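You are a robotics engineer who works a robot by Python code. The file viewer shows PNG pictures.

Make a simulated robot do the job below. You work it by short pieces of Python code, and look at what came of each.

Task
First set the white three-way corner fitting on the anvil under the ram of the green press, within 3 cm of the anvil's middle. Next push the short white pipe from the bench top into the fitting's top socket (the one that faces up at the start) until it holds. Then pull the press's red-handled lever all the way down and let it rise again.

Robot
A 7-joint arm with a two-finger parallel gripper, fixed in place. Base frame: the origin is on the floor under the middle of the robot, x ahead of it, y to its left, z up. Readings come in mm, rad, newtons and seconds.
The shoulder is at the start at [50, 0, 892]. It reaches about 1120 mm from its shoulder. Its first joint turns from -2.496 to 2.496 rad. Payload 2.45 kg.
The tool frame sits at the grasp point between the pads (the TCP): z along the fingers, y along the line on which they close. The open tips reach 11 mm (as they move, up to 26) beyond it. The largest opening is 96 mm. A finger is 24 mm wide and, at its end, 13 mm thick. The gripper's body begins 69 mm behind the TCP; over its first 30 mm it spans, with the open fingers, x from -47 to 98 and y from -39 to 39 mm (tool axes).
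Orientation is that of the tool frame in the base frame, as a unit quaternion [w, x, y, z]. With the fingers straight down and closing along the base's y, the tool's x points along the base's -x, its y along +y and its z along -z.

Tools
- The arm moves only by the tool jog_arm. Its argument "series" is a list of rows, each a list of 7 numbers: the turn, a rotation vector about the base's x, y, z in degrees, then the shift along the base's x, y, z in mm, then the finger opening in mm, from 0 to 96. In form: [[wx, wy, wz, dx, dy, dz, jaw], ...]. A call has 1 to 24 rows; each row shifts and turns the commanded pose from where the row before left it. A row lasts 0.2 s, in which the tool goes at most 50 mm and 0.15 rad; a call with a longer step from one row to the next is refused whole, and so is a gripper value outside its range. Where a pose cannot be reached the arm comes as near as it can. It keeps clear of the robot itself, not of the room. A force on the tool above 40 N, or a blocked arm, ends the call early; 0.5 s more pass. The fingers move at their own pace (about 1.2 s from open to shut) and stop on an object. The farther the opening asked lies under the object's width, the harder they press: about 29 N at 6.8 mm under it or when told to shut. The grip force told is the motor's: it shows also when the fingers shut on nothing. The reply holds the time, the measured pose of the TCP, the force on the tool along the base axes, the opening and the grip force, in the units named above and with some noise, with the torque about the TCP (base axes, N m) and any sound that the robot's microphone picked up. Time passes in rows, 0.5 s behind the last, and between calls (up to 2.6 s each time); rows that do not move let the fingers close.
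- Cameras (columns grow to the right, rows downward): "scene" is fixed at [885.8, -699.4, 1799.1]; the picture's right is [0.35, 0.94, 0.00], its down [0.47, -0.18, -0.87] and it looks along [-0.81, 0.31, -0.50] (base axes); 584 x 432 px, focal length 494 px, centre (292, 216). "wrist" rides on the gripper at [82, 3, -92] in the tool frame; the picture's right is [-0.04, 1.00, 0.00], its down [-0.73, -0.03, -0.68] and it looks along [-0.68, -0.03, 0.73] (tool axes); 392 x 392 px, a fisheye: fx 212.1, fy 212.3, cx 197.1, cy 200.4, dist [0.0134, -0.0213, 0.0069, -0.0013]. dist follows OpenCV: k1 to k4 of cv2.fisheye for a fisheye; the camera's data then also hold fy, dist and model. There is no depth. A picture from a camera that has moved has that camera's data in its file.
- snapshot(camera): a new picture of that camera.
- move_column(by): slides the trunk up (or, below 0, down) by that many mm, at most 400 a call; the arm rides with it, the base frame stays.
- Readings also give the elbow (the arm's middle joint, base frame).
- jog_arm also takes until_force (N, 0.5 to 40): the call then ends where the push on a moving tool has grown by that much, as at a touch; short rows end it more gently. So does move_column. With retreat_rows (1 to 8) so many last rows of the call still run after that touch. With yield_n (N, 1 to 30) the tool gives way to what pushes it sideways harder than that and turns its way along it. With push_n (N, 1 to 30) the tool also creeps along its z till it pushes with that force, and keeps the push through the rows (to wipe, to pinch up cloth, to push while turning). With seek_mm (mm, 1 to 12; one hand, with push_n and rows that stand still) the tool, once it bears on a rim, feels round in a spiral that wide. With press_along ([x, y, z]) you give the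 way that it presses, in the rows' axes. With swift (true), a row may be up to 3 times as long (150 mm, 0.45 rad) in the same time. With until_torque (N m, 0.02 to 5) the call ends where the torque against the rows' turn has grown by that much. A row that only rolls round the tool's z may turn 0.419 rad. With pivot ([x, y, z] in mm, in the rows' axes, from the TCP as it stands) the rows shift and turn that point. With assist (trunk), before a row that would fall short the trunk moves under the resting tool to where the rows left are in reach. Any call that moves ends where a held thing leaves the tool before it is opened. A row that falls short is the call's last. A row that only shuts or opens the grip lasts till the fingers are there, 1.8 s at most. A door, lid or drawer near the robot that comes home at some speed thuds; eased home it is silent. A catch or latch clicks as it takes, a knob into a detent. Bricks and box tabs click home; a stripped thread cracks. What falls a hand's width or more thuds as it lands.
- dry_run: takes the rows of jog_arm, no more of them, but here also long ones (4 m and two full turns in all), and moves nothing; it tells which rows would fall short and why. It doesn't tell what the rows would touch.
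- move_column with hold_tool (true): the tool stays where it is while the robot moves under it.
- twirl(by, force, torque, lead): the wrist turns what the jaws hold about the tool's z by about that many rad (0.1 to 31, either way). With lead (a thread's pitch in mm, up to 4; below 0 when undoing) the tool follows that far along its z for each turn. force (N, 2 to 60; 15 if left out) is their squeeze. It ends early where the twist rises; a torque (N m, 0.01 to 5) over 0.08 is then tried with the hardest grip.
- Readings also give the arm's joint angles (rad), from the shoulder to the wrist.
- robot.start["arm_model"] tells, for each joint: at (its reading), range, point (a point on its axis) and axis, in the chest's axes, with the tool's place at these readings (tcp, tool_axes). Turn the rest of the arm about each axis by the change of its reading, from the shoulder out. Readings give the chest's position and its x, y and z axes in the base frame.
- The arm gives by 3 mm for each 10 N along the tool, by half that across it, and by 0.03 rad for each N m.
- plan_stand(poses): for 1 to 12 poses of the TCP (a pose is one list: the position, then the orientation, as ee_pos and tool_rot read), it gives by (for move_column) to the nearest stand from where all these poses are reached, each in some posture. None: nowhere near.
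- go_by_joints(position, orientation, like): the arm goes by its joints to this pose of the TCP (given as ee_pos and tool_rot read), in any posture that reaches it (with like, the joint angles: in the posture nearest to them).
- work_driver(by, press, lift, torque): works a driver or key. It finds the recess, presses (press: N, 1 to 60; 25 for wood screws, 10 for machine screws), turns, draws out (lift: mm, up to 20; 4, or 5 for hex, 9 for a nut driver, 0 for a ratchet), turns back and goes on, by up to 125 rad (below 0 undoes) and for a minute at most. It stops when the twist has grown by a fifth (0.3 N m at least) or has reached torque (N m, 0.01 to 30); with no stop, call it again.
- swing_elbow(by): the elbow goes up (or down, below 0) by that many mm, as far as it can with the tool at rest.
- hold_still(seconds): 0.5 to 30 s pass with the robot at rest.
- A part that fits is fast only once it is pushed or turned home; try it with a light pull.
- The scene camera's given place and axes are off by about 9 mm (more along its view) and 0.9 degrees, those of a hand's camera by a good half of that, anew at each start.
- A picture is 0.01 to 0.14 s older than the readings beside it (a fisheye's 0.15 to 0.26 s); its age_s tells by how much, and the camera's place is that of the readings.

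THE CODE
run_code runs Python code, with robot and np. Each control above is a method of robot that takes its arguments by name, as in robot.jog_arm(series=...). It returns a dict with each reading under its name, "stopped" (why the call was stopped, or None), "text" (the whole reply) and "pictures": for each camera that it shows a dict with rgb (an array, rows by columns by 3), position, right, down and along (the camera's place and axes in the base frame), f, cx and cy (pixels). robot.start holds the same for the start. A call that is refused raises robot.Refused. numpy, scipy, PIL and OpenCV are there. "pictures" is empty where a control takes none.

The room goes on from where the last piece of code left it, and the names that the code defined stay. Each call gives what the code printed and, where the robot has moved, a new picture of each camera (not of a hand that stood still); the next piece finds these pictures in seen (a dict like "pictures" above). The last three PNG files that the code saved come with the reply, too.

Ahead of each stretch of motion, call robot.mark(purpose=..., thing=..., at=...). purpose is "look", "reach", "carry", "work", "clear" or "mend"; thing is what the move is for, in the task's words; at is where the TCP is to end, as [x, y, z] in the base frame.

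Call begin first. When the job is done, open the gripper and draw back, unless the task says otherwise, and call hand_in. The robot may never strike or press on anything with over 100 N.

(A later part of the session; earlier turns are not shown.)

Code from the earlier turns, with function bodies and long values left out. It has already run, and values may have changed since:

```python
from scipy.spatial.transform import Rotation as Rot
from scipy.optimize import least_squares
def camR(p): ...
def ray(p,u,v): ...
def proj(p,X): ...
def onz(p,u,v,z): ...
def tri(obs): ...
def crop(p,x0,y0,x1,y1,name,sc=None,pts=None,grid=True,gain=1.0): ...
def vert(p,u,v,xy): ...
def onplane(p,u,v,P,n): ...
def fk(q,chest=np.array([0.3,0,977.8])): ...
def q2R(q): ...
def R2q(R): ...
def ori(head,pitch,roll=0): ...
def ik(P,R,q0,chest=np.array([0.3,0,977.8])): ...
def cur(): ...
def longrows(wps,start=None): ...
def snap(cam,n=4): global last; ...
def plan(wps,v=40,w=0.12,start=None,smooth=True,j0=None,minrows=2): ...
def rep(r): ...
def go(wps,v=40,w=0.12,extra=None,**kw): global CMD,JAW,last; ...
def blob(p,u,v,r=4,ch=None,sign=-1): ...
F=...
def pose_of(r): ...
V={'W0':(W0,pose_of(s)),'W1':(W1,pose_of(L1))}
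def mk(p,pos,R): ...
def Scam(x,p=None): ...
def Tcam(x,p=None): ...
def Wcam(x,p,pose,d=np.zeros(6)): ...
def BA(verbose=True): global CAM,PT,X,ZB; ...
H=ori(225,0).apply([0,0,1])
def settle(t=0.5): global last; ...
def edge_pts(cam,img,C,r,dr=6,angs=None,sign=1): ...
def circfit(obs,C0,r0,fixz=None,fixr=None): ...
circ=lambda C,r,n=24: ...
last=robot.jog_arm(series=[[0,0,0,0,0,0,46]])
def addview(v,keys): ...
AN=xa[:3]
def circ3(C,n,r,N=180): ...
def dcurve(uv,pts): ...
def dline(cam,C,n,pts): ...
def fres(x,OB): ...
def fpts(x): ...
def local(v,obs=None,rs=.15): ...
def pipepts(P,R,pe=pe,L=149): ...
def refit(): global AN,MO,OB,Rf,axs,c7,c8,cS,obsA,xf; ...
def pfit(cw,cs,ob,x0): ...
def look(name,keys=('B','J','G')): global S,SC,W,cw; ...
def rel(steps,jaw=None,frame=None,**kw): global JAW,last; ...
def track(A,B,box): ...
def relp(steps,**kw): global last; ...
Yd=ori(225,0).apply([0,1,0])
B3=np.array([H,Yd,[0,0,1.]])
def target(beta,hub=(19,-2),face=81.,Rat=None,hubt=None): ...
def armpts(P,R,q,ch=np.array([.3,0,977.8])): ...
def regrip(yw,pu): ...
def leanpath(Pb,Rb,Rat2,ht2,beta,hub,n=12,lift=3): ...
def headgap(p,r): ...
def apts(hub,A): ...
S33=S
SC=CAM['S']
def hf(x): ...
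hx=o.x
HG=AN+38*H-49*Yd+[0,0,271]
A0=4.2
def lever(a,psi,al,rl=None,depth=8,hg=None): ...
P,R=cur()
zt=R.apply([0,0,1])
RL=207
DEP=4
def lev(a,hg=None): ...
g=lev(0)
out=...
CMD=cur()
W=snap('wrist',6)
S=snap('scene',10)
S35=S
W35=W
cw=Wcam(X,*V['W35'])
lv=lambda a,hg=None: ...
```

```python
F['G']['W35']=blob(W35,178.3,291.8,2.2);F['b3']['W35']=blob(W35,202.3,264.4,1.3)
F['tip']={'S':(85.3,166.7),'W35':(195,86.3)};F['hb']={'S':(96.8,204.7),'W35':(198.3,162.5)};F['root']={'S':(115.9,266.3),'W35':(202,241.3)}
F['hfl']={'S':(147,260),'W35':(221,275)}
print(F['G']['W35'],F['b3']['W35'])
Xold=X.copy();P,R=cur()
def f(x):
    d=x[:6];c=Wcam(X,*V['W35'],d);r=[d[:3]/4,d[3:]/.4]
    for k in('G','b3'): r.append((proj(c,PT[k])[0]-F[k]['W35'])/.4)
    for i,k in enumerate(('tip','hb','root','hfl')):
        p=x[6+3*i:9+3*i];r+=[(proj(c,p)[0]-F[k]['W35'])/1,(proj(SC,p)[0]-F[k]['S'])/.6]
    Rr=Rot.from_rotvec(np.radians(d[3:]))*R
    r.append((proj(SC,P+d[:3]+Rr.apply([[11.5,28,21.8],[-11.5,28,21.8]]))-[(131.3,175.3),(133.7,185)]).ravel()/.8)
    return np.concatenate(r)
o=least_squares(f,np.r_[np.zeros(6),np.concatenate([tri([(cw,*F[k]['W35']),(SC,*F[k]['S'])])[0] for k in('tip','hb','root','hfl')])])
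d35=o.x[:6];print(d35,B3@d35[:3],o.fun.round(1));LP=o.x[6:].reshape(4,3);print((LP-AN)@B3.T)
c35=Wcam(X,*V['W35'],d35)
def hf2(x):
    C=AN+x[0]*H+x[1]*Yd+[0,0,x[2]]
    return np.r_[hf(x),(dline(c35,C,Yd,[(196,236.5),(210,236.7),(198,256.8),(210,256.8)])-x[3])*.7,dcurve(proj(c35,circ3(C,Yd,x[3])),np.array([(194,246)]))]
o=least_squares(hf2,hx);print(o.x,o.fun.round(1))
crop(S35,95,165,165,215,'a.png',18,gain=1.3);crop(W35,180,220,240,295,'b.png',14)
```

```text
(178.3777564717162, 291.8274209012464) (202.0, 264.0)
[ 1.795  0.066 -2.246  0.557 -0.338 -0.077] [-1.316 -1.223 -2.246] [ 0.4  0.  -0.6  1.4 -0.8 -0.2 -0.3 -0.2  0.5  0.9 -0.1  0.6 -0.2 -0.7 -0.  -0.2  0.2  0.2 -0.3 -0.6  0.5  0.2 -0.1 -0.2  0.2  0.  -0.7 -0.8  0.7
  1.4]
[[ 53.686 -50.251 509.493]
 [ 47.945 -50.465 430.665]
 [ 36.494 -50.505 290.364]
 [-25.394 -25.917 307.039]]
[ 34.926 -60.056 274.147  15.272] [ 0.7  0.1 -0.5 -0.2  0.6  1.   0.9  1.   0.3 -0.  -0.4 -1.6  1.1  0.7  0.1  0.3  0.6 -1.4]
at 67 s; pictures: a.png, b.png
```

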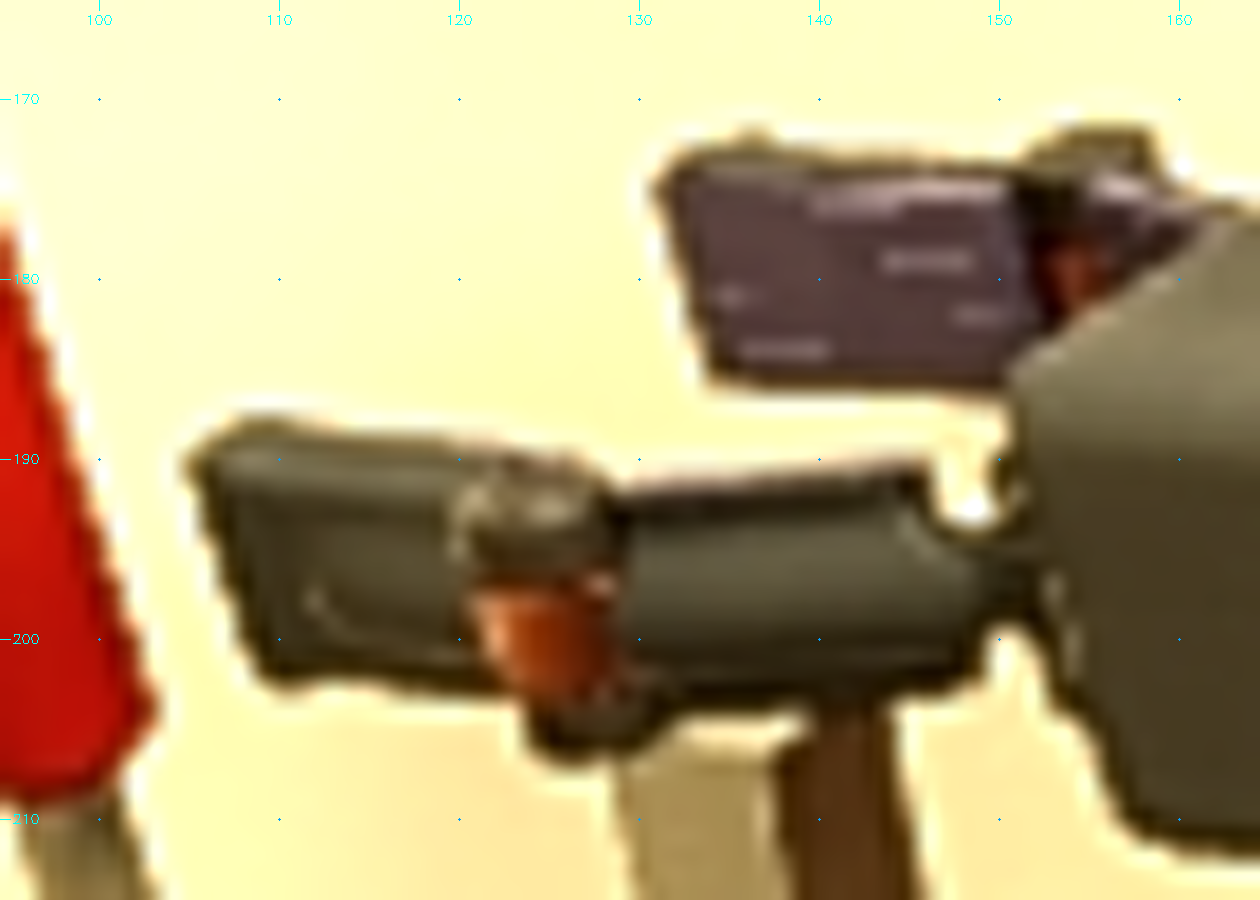

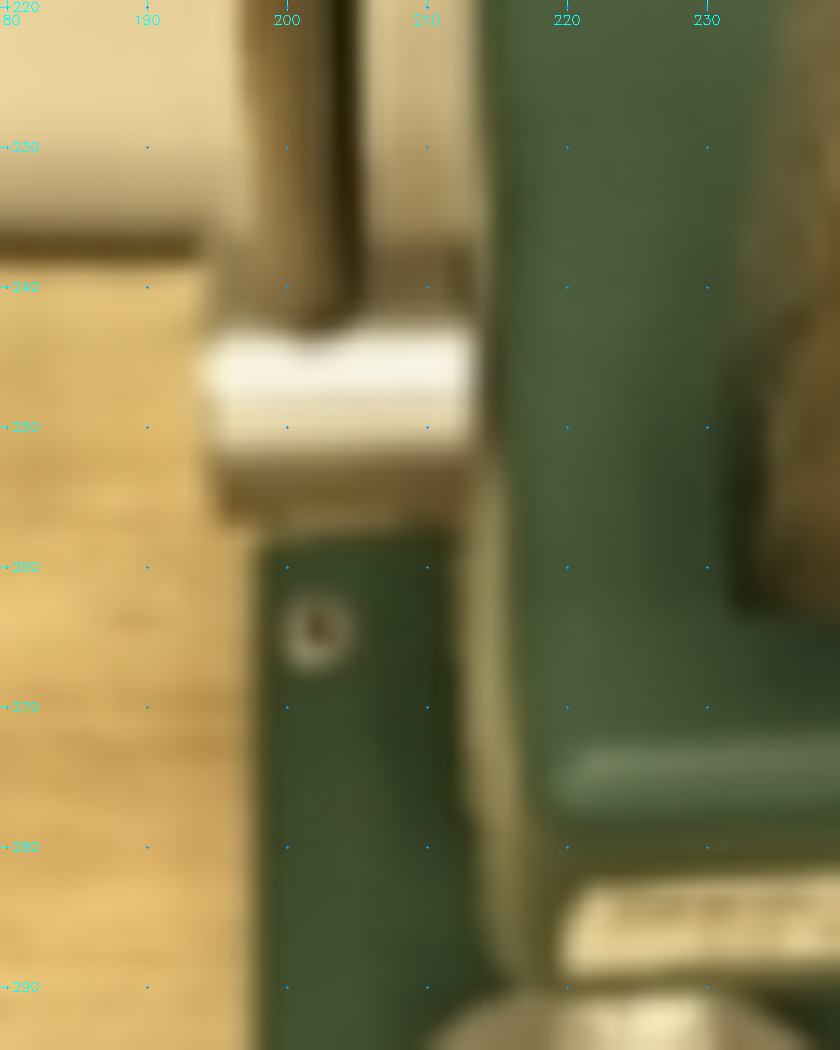

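```python
HGt=AN+35*H-50.4*Yd+[0,0,274];HG=HGt+0.5*H+[0,0,2.3];A0=4.55;RL=210;DEP=3
g=lev(0)
robot.mark(purpose='reach',thing="press's red-handled lever",at=g[0].round().tolist())
go([(g[0]-g[1].apply([0,0,20]),g[1],48),(g[0],g[1],38)],v=25,extra=[[0,0,0,0,0,0,38],[0,0,0,0,0,0,0],[0,0,0,0,0,0,0]])
def lookL():
    global W,S
    W=snap('wrist',4);S=snap('scene',6)
    crop(W,120,60,300,310,'a.png',5,gain=1.3);crop(S,60,130,300,385,'b.png',5)
    print({k:track(S33,S,b).round(2).tolist() for k,b in {'top':(122,290,138,312),'fit':(148,340,180,368)}.items()})
    P,R=cur();v=B3@(P+R.apply([0,0,DEP])-HG);print('angle',np.degrees(np.arctan2(-v[0],v[2]))+A0,'r',np.hypot(v[0],v[2]),'F(H,Y,Z)',B3@last['ft_force'],'T',B3@last['torque'])
lookL()
```

```text
{'time_s': 69.5, 'stopped': None, 'ee_pos': [-13.6, -764.7, 1414.1], 'tool_rot': [-0.62, -0.283, 0.686, -0.255], 'ft_force': [-1.8, 3.2, 0.4], 'torque': [-0.38, -0.02, -0.05], 'gripper_width': 23.1, 'gripper_force': 28.5, 'joint angles': [1.323, 0.271, -0.002, 0.091, -1.246, 0.377, -2.07], 'chest position': [0.1, 0.0, 977.3]}
['mean force: [-0.81, 1.06, -0.21]']
rows 9 err [-0.675 -0.884 -0.373] [-0.09   0.177 -0.219]
{'top': [0.02, 0.2], 'fit': [-0.07, 0.01]}
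angle -0.3083232225231365 r 209.72896321575283 F(H,Y,Z) [-0.99   3.536  0.4  ] T [ 0.283  0.255 -0.05 ]
at 70 s; pictures: scene, wrist, a.png, b.png
```

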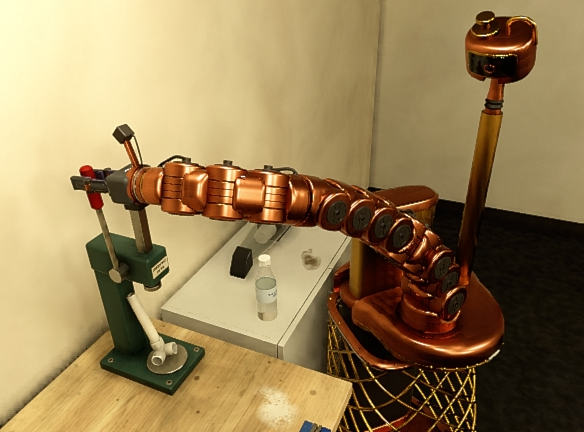

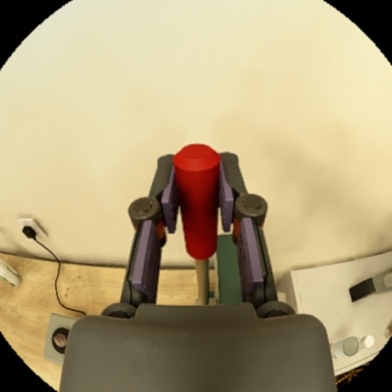

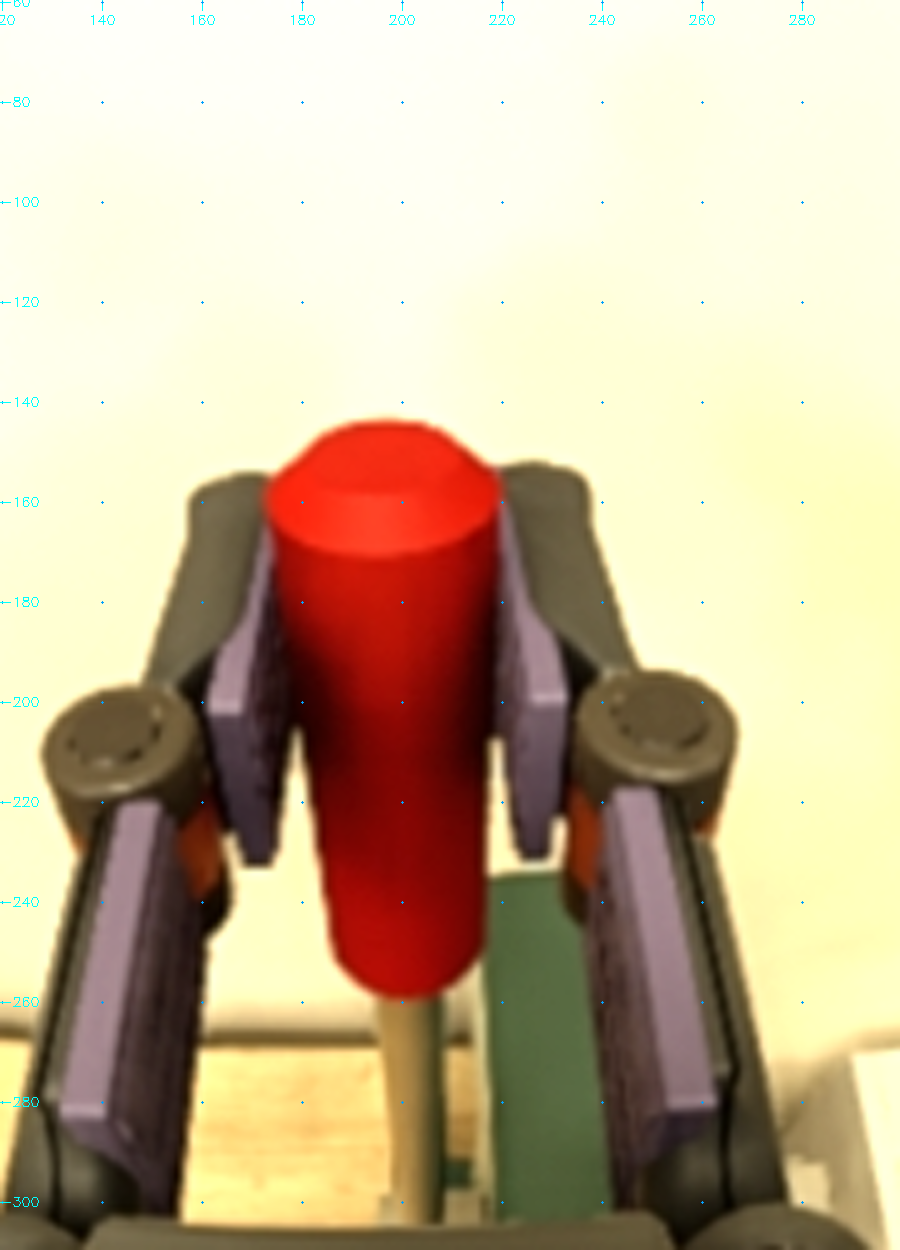

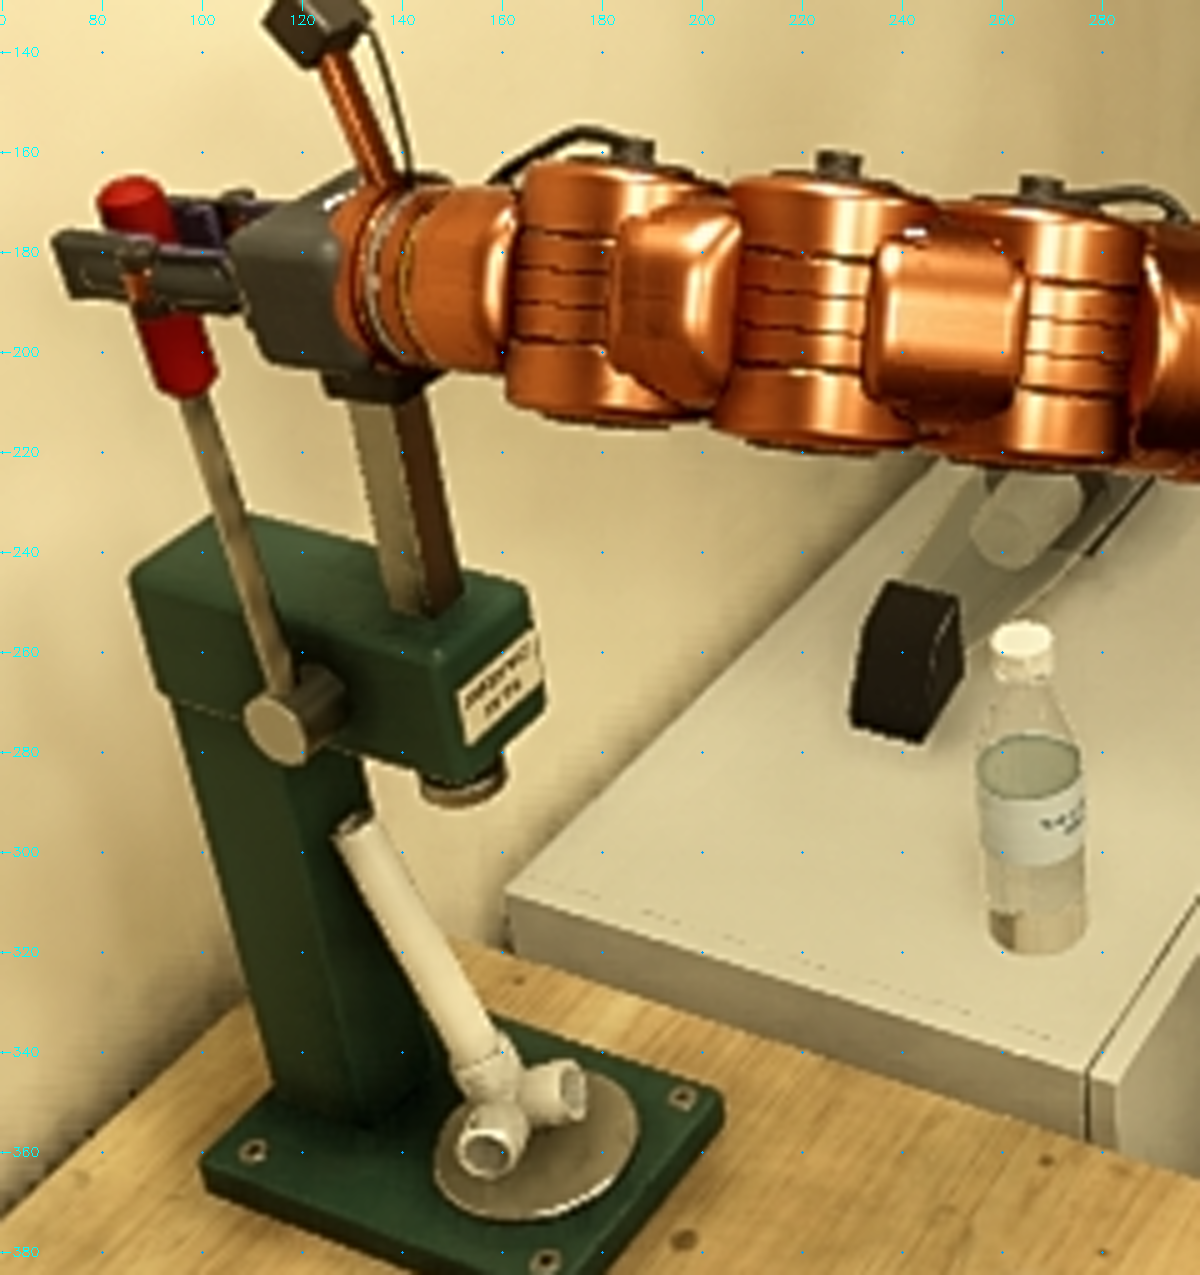

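```python
robot.mark(purpose='work',thing="press's red-handled lever (pull all the way down)",at=lev(90)[0].round().tolist())
go([(*lev(a),0) for a in np.arange(2,41,2)],v=16)
lookL()
```

```text
{'time_s': 72.3, 'stopped': None, 'ee_pos': [84.7, -664.7, 1375.4], 'tool_rot': [0.684, 0.26, -0.621, 0.281], 'ft_force': [-1.7, 0.0, 0.3], 'torque': [-0.12, 0.11, 0.02], 'gripper_width': 23.1, 'gripper_force': 28.7, 'joint angles': [1.37, 0.148, -0.218, 0.309, -1.344, 0.38, -1.381], 'chest position': [0.1, 0.0, 977.3]}
rows 12 err [-0.282  1.209 -0.22 ] [0.151 0.39  0.016]
{'top': [-0.05, 0.23], 'fit': [-0.04, -0.01]}
angle 40.17901591919395 r 210.20997645372097 F(H,Y,Z) [1.202 1.202 0.3  ] T [0.007 0.163 0.02 ]
at 72 s; pictures: scene, wrist, a.png, b.png
```

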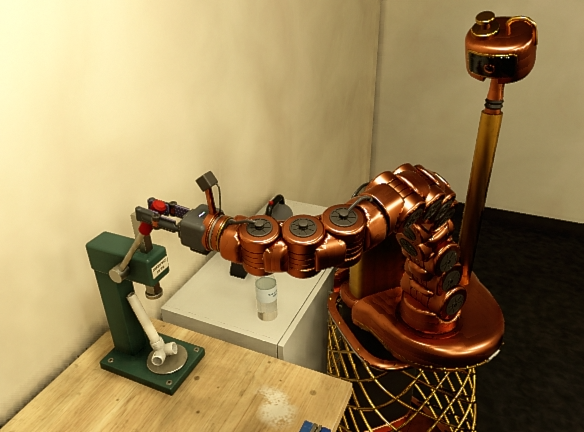

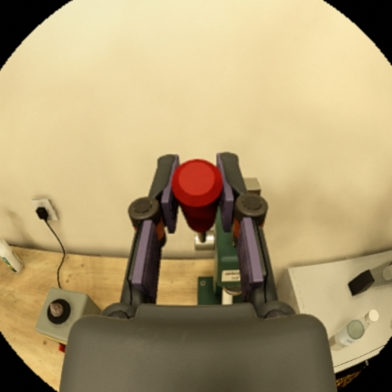

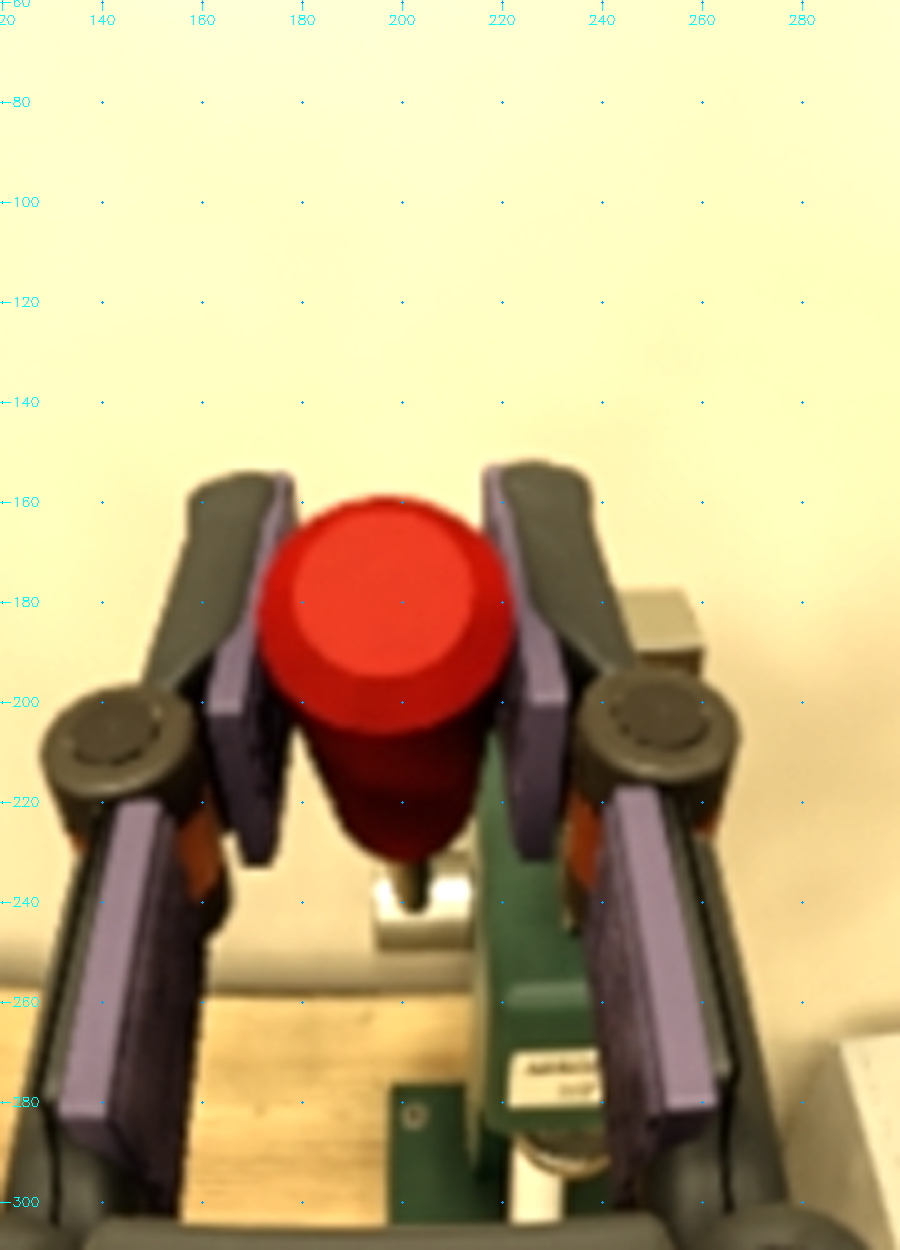

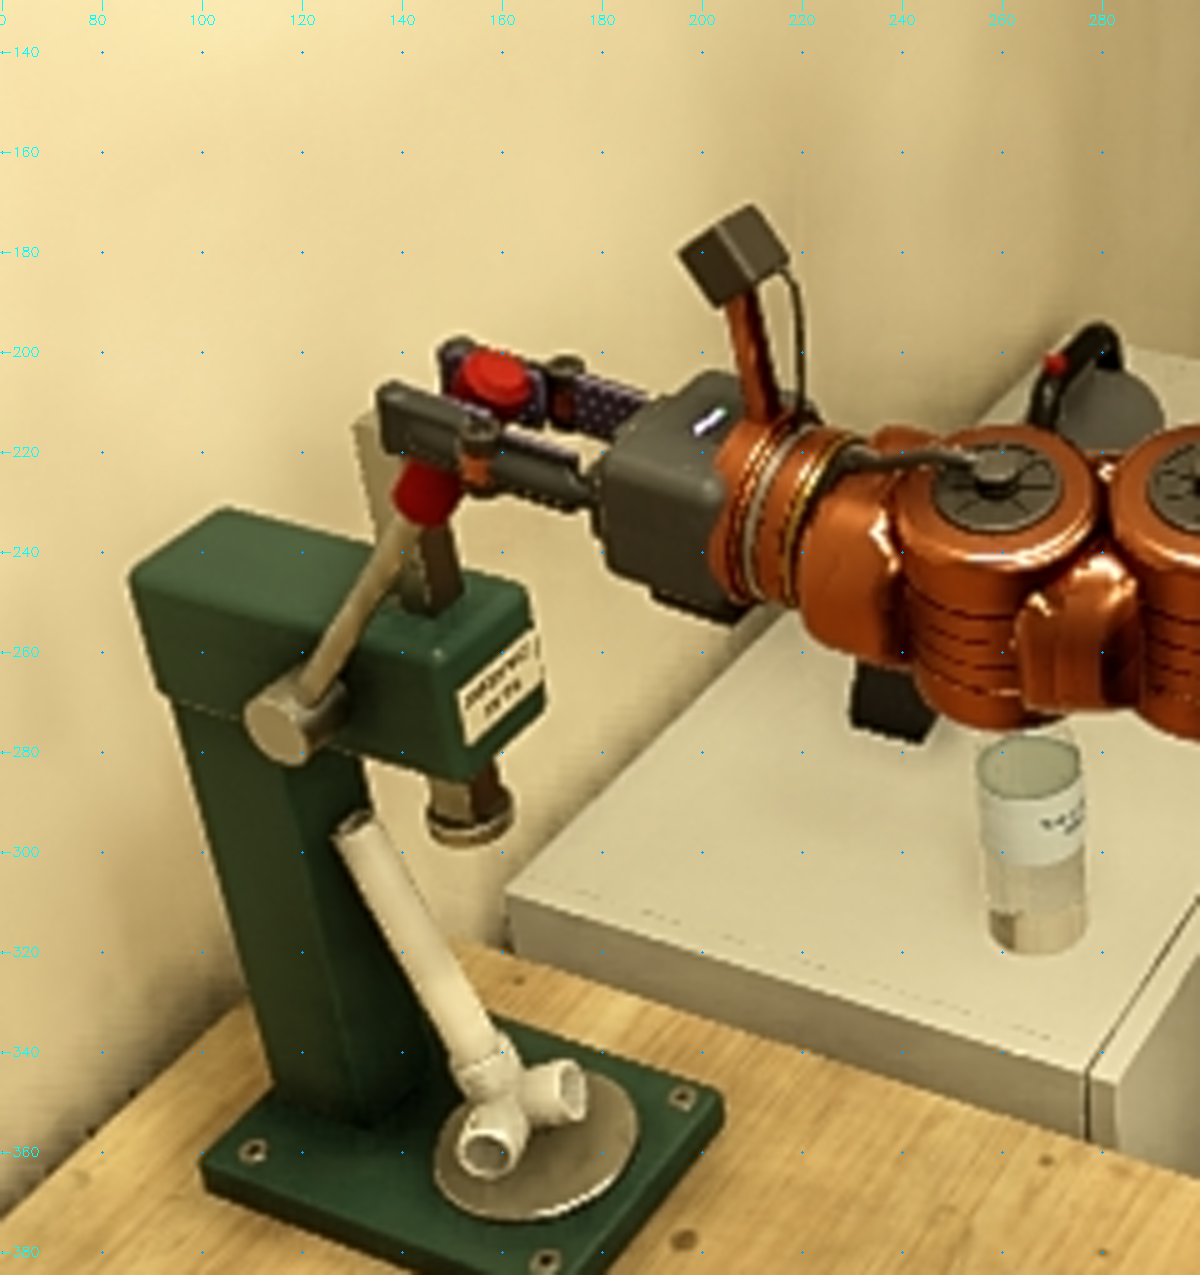

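```python
rows=longrows([(*lev(a),0) for a in np.arange(42.5,100.1,2.5)],CMD)
last=robot.jog_arm(series=rows,until_force=12);rep(last)
if not last['stopped']: CMD=lev(100)
lookL()
```

```text
{'time_s': 81.5, 'stopped': None, 'ee_pos': [142.6, -608.0, 1185.6], 'tool_rot': [0.757, 0.22, -0.531, 0.31], 'ft_force': [-7.4, -6.1, 3.5], 'torque': [-0.12, 0.11, 0.01], 'gripper_width': 23.1, 'gripper_force': 28.6, 'joint angles': [1.297, 0.208, -0.476, 0.426, -1.227, 0.45, -0.684], 'chest position': [-0.2, -0.4, 977.3]}
{'top': [-0.22, 0.13], 'fit': [-0.04, -0.14]}
angle 99.65791568864509 r 204.46546436942126 F(H,Y,Z) [9.546 0.919 3.5  ] T [0.007 0.163 0.01 ]
at 82 s; pictures: scene, wrist, a.png, b.png
```

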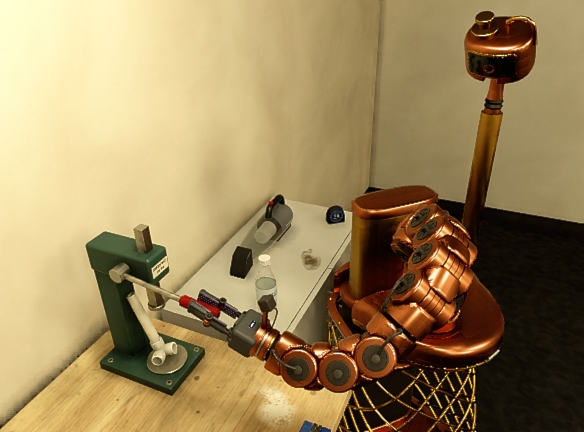

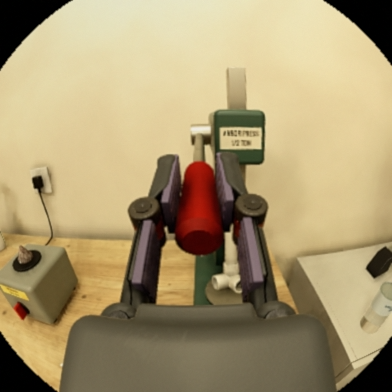

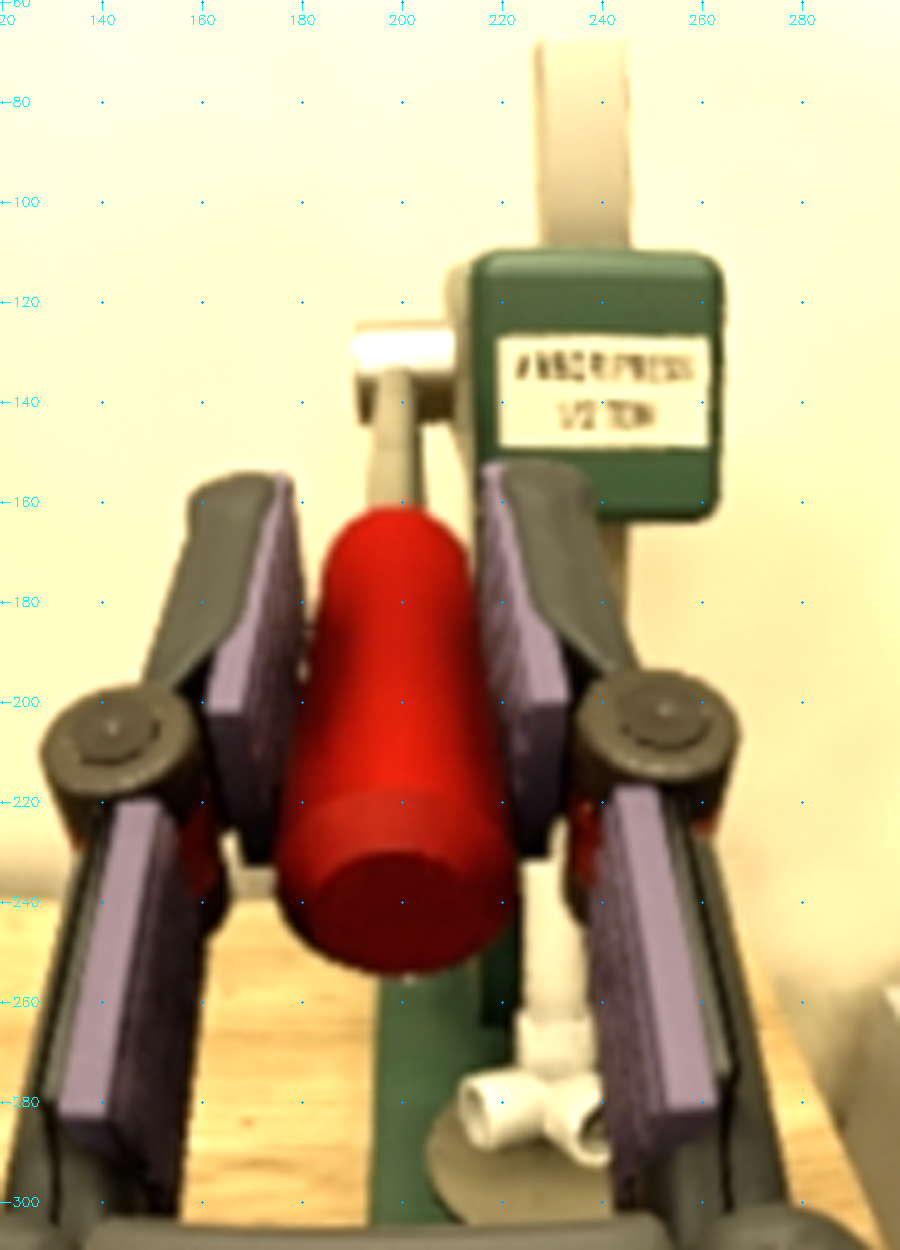

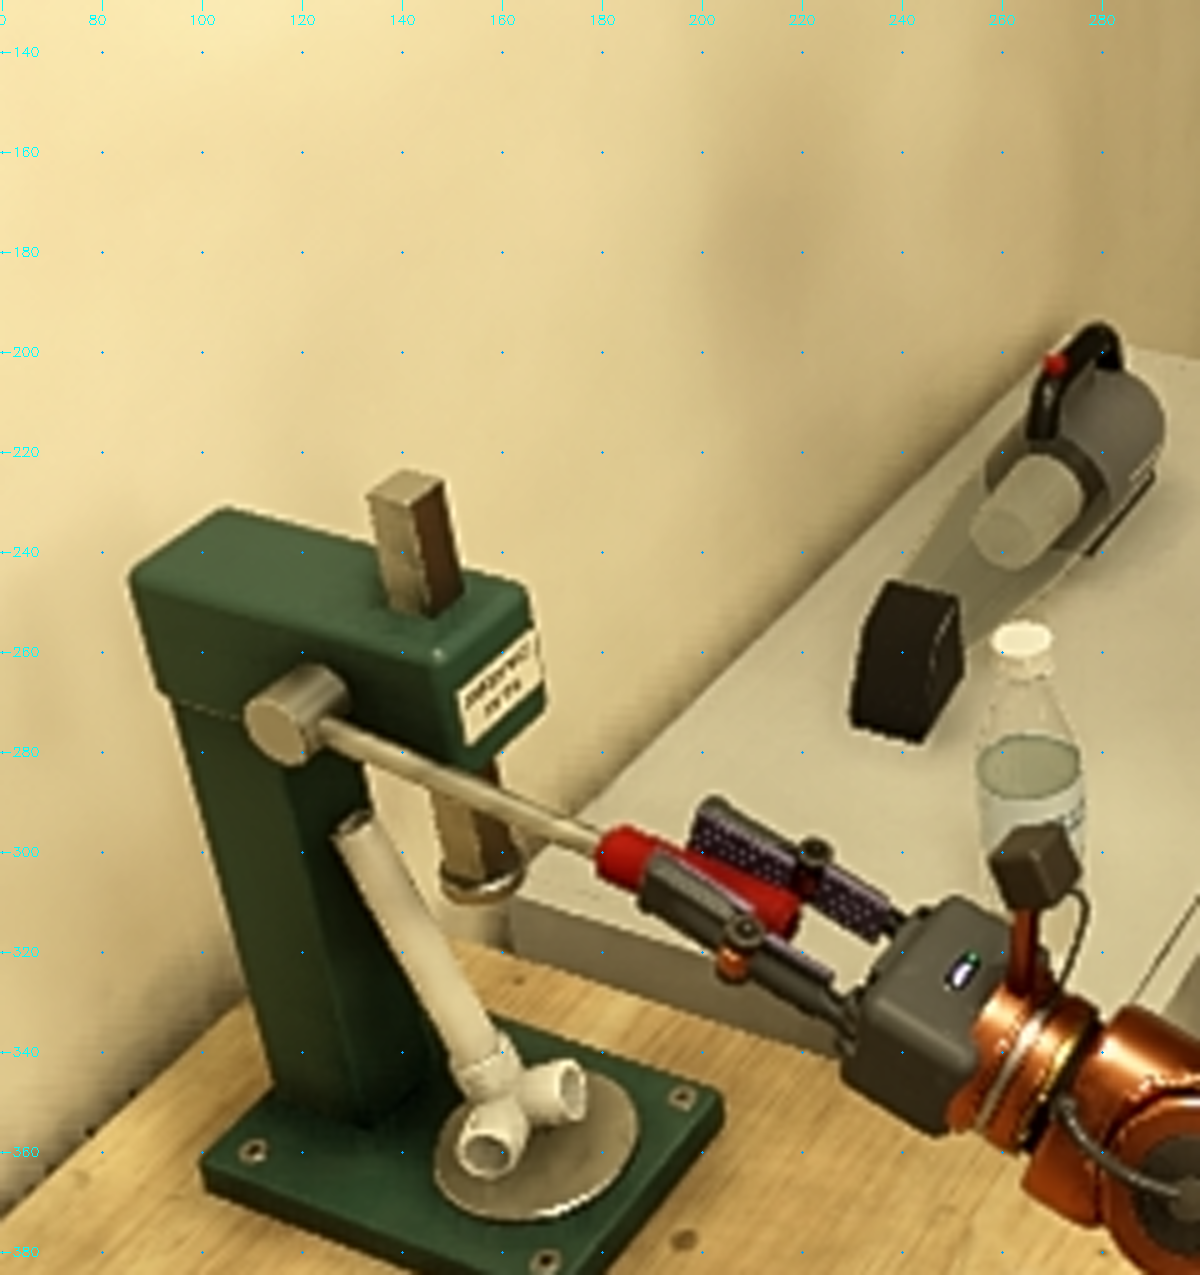

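```python
def lev2(a,rl=205):
    Rl=Rot.from_rotvec(np.radians(a-A0)*Yd);Rr=ori(225,max(6-0.28*a,-20) if a<=100 else -20+0.3*(a-100))
    return HG+Rl.apply([0,0,rl])-Rr.apply([0,0,DEP]),Rr
angs_=np.arange(101.3,140,1.7)
wps=[(*lev2(a,max(205,210-2.5*(i+1))),0) for i,a in enumerate(angs_)]
rows=longrows(wps,CMD);print(robot.dry_run(series=rows)['text'])
robot.mark(purpose='work',thing="press's red-handled lever (pull all the way down)",at=lev2(115)[0].round().tolist())
last=robot.jog_arm(series=rows,until_force=14);rep(last)
if not last['stopped']: CMD=wps[-1][:2]
lookL()
```

```text
every row is in reach
{'time_s': 84.6, 'stopped': "stopped in row 11: the force on the tool changed by as much as was asked; the commanded pose now lies on the row's line, as far along as the tool got", 'ee_pos': [133.0, -616.1, 1136.1], 'tool_rot': [0.741, 0.228, -0.553, 0.305], 'ft_force': [-2.2, 1.7, 3.2], 'torque': [-0.03, 0.07, 0.14], 'gripper_width': 22.9, 'gripper_force': 29.0, 'joint angles': [1.314, 0.23, -0.475, 0.426, -1.213, 0.445, -0.62], 'chest position': [0.5, 1.1, 976.2]}
['heard: thud', "stopped in row 11: the force on the tool changed by as much as was asked; the commanded pose now lies on the row's line, as far along as the tool got"]
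{'top': [-0.14, -0.03], 'fit': [-0.02, -0.18]}
angle 114.10364657266744 r 202.7784672962029 F(H,Y,Z) [0.354 2.758 3.2  ] T [-0.028  0.071  0.14 ]
at 85 s; pictures: scene, wrist, a.png, b.png
```

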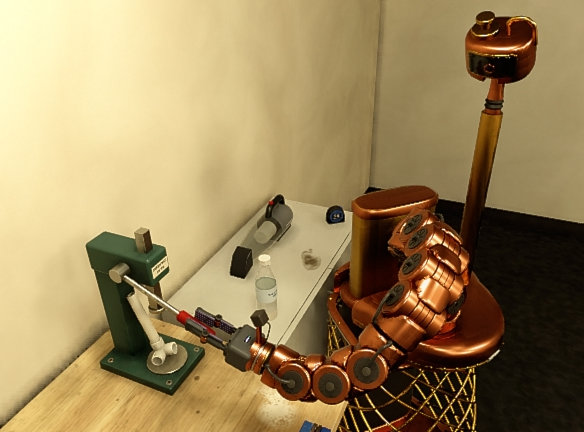

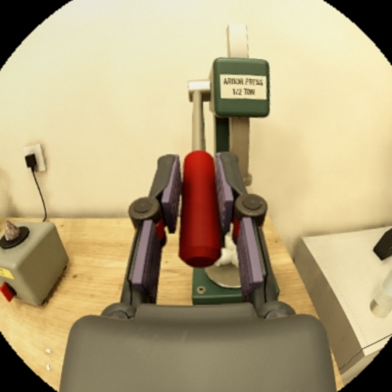

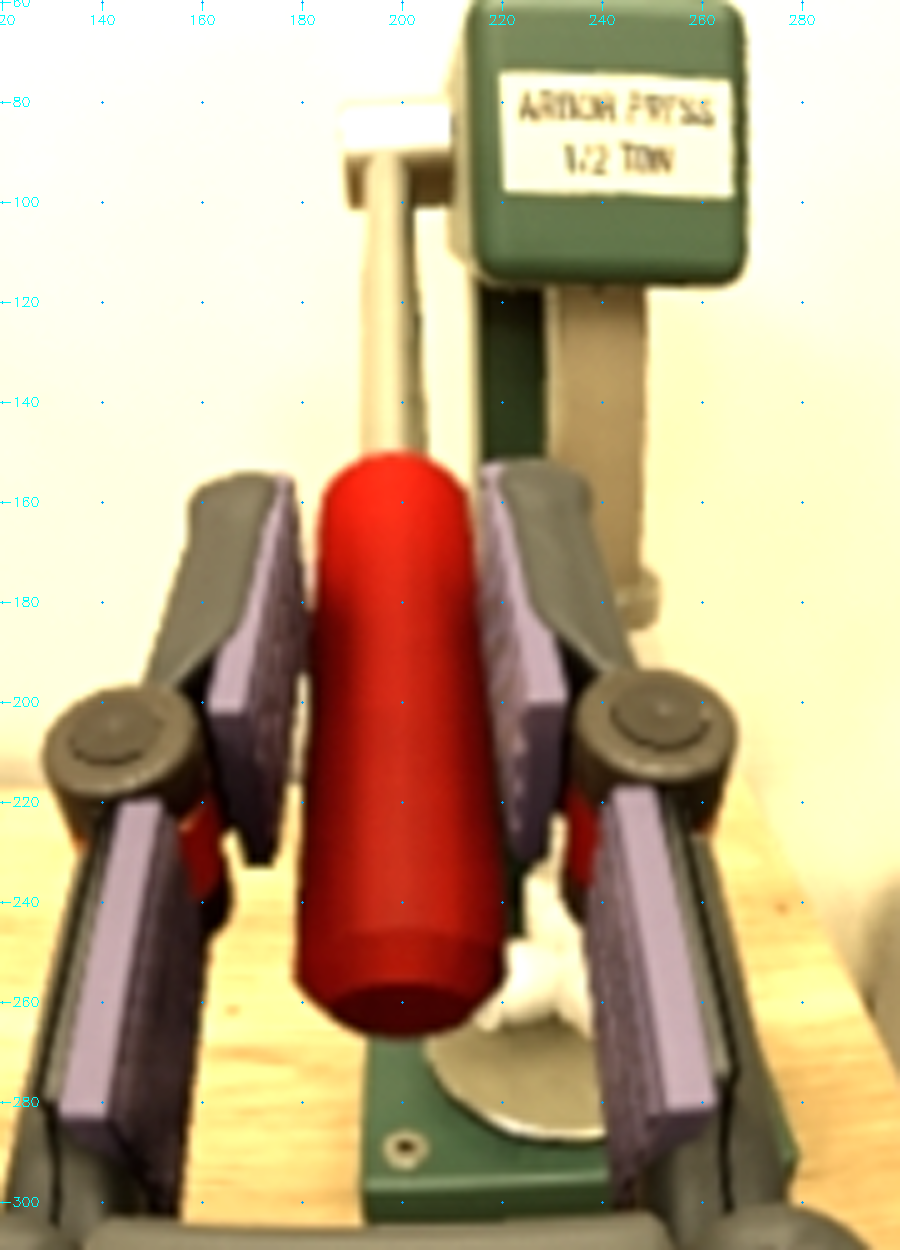

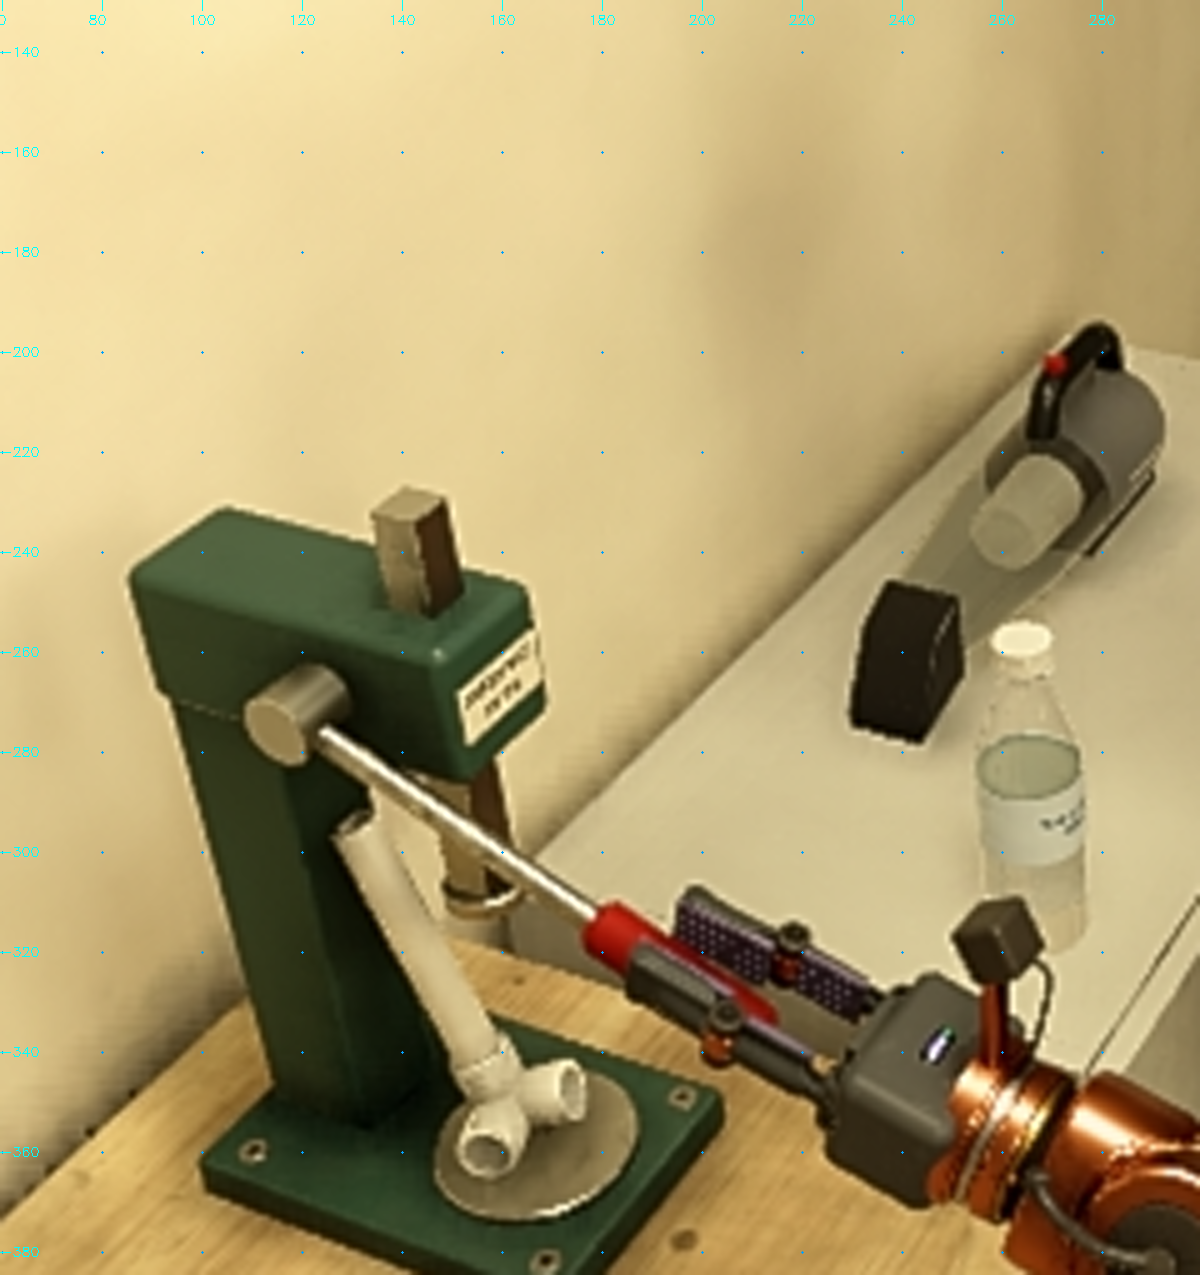

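```python
CMD=lev2(114.1,205);JAW=0
rr=lambda a:float(np.interp(a,[0,40,100,114],[209.5,209,203.5,203.5]))
robot.mark(purpose='work',thing="press's red-handled lever (let it rise again)",at=lev2(1,209.5)[0].round().tolist())
wps=[(*lev2(a,rr(a)),0) for a in np.linspace(112,1.5,56)]
rows=plan(wps,v=19.5,start=CMD);print(len(rows),robot.dry_run(series=rows[:24])['text'])
go(wps,v=19.5)
lookL()
```

```text
23 every row is in reach
{'time_s': 89.6, 'stopped': None, 'ee_pos': [-10.5, -758.6, 1424.6], 'tool_rot': [-0.622, -0.284, 0.682, -0.259], 'ft_force': [2.4, -2.6, 23.8], 'torque': [0.32, -0.26, 0.01], 'gripper_width': 22.3, 'gripper_force': 28.7, 'joint angles': [1.307, 0.267, 0.003, 0.089, -1.255, 0.377, -2.08], 'chest position': [-0.0, 0.5, 976.9]}
rows 23 err [-1.475  1.316 10.303] [-0.219  0.22   0.215]
{'top': [0.03, 0.21], 'fit': [-0.08, 0.02]}
angle 1.6135041962661085 r 219.79227592443826 F(H,Y,Z) [ 0.141 -3.536 23.8  ] T [-0.042 -0.41   0.01 ]
at 90 s; pictures: scene, wrist, a.png, b.png
```

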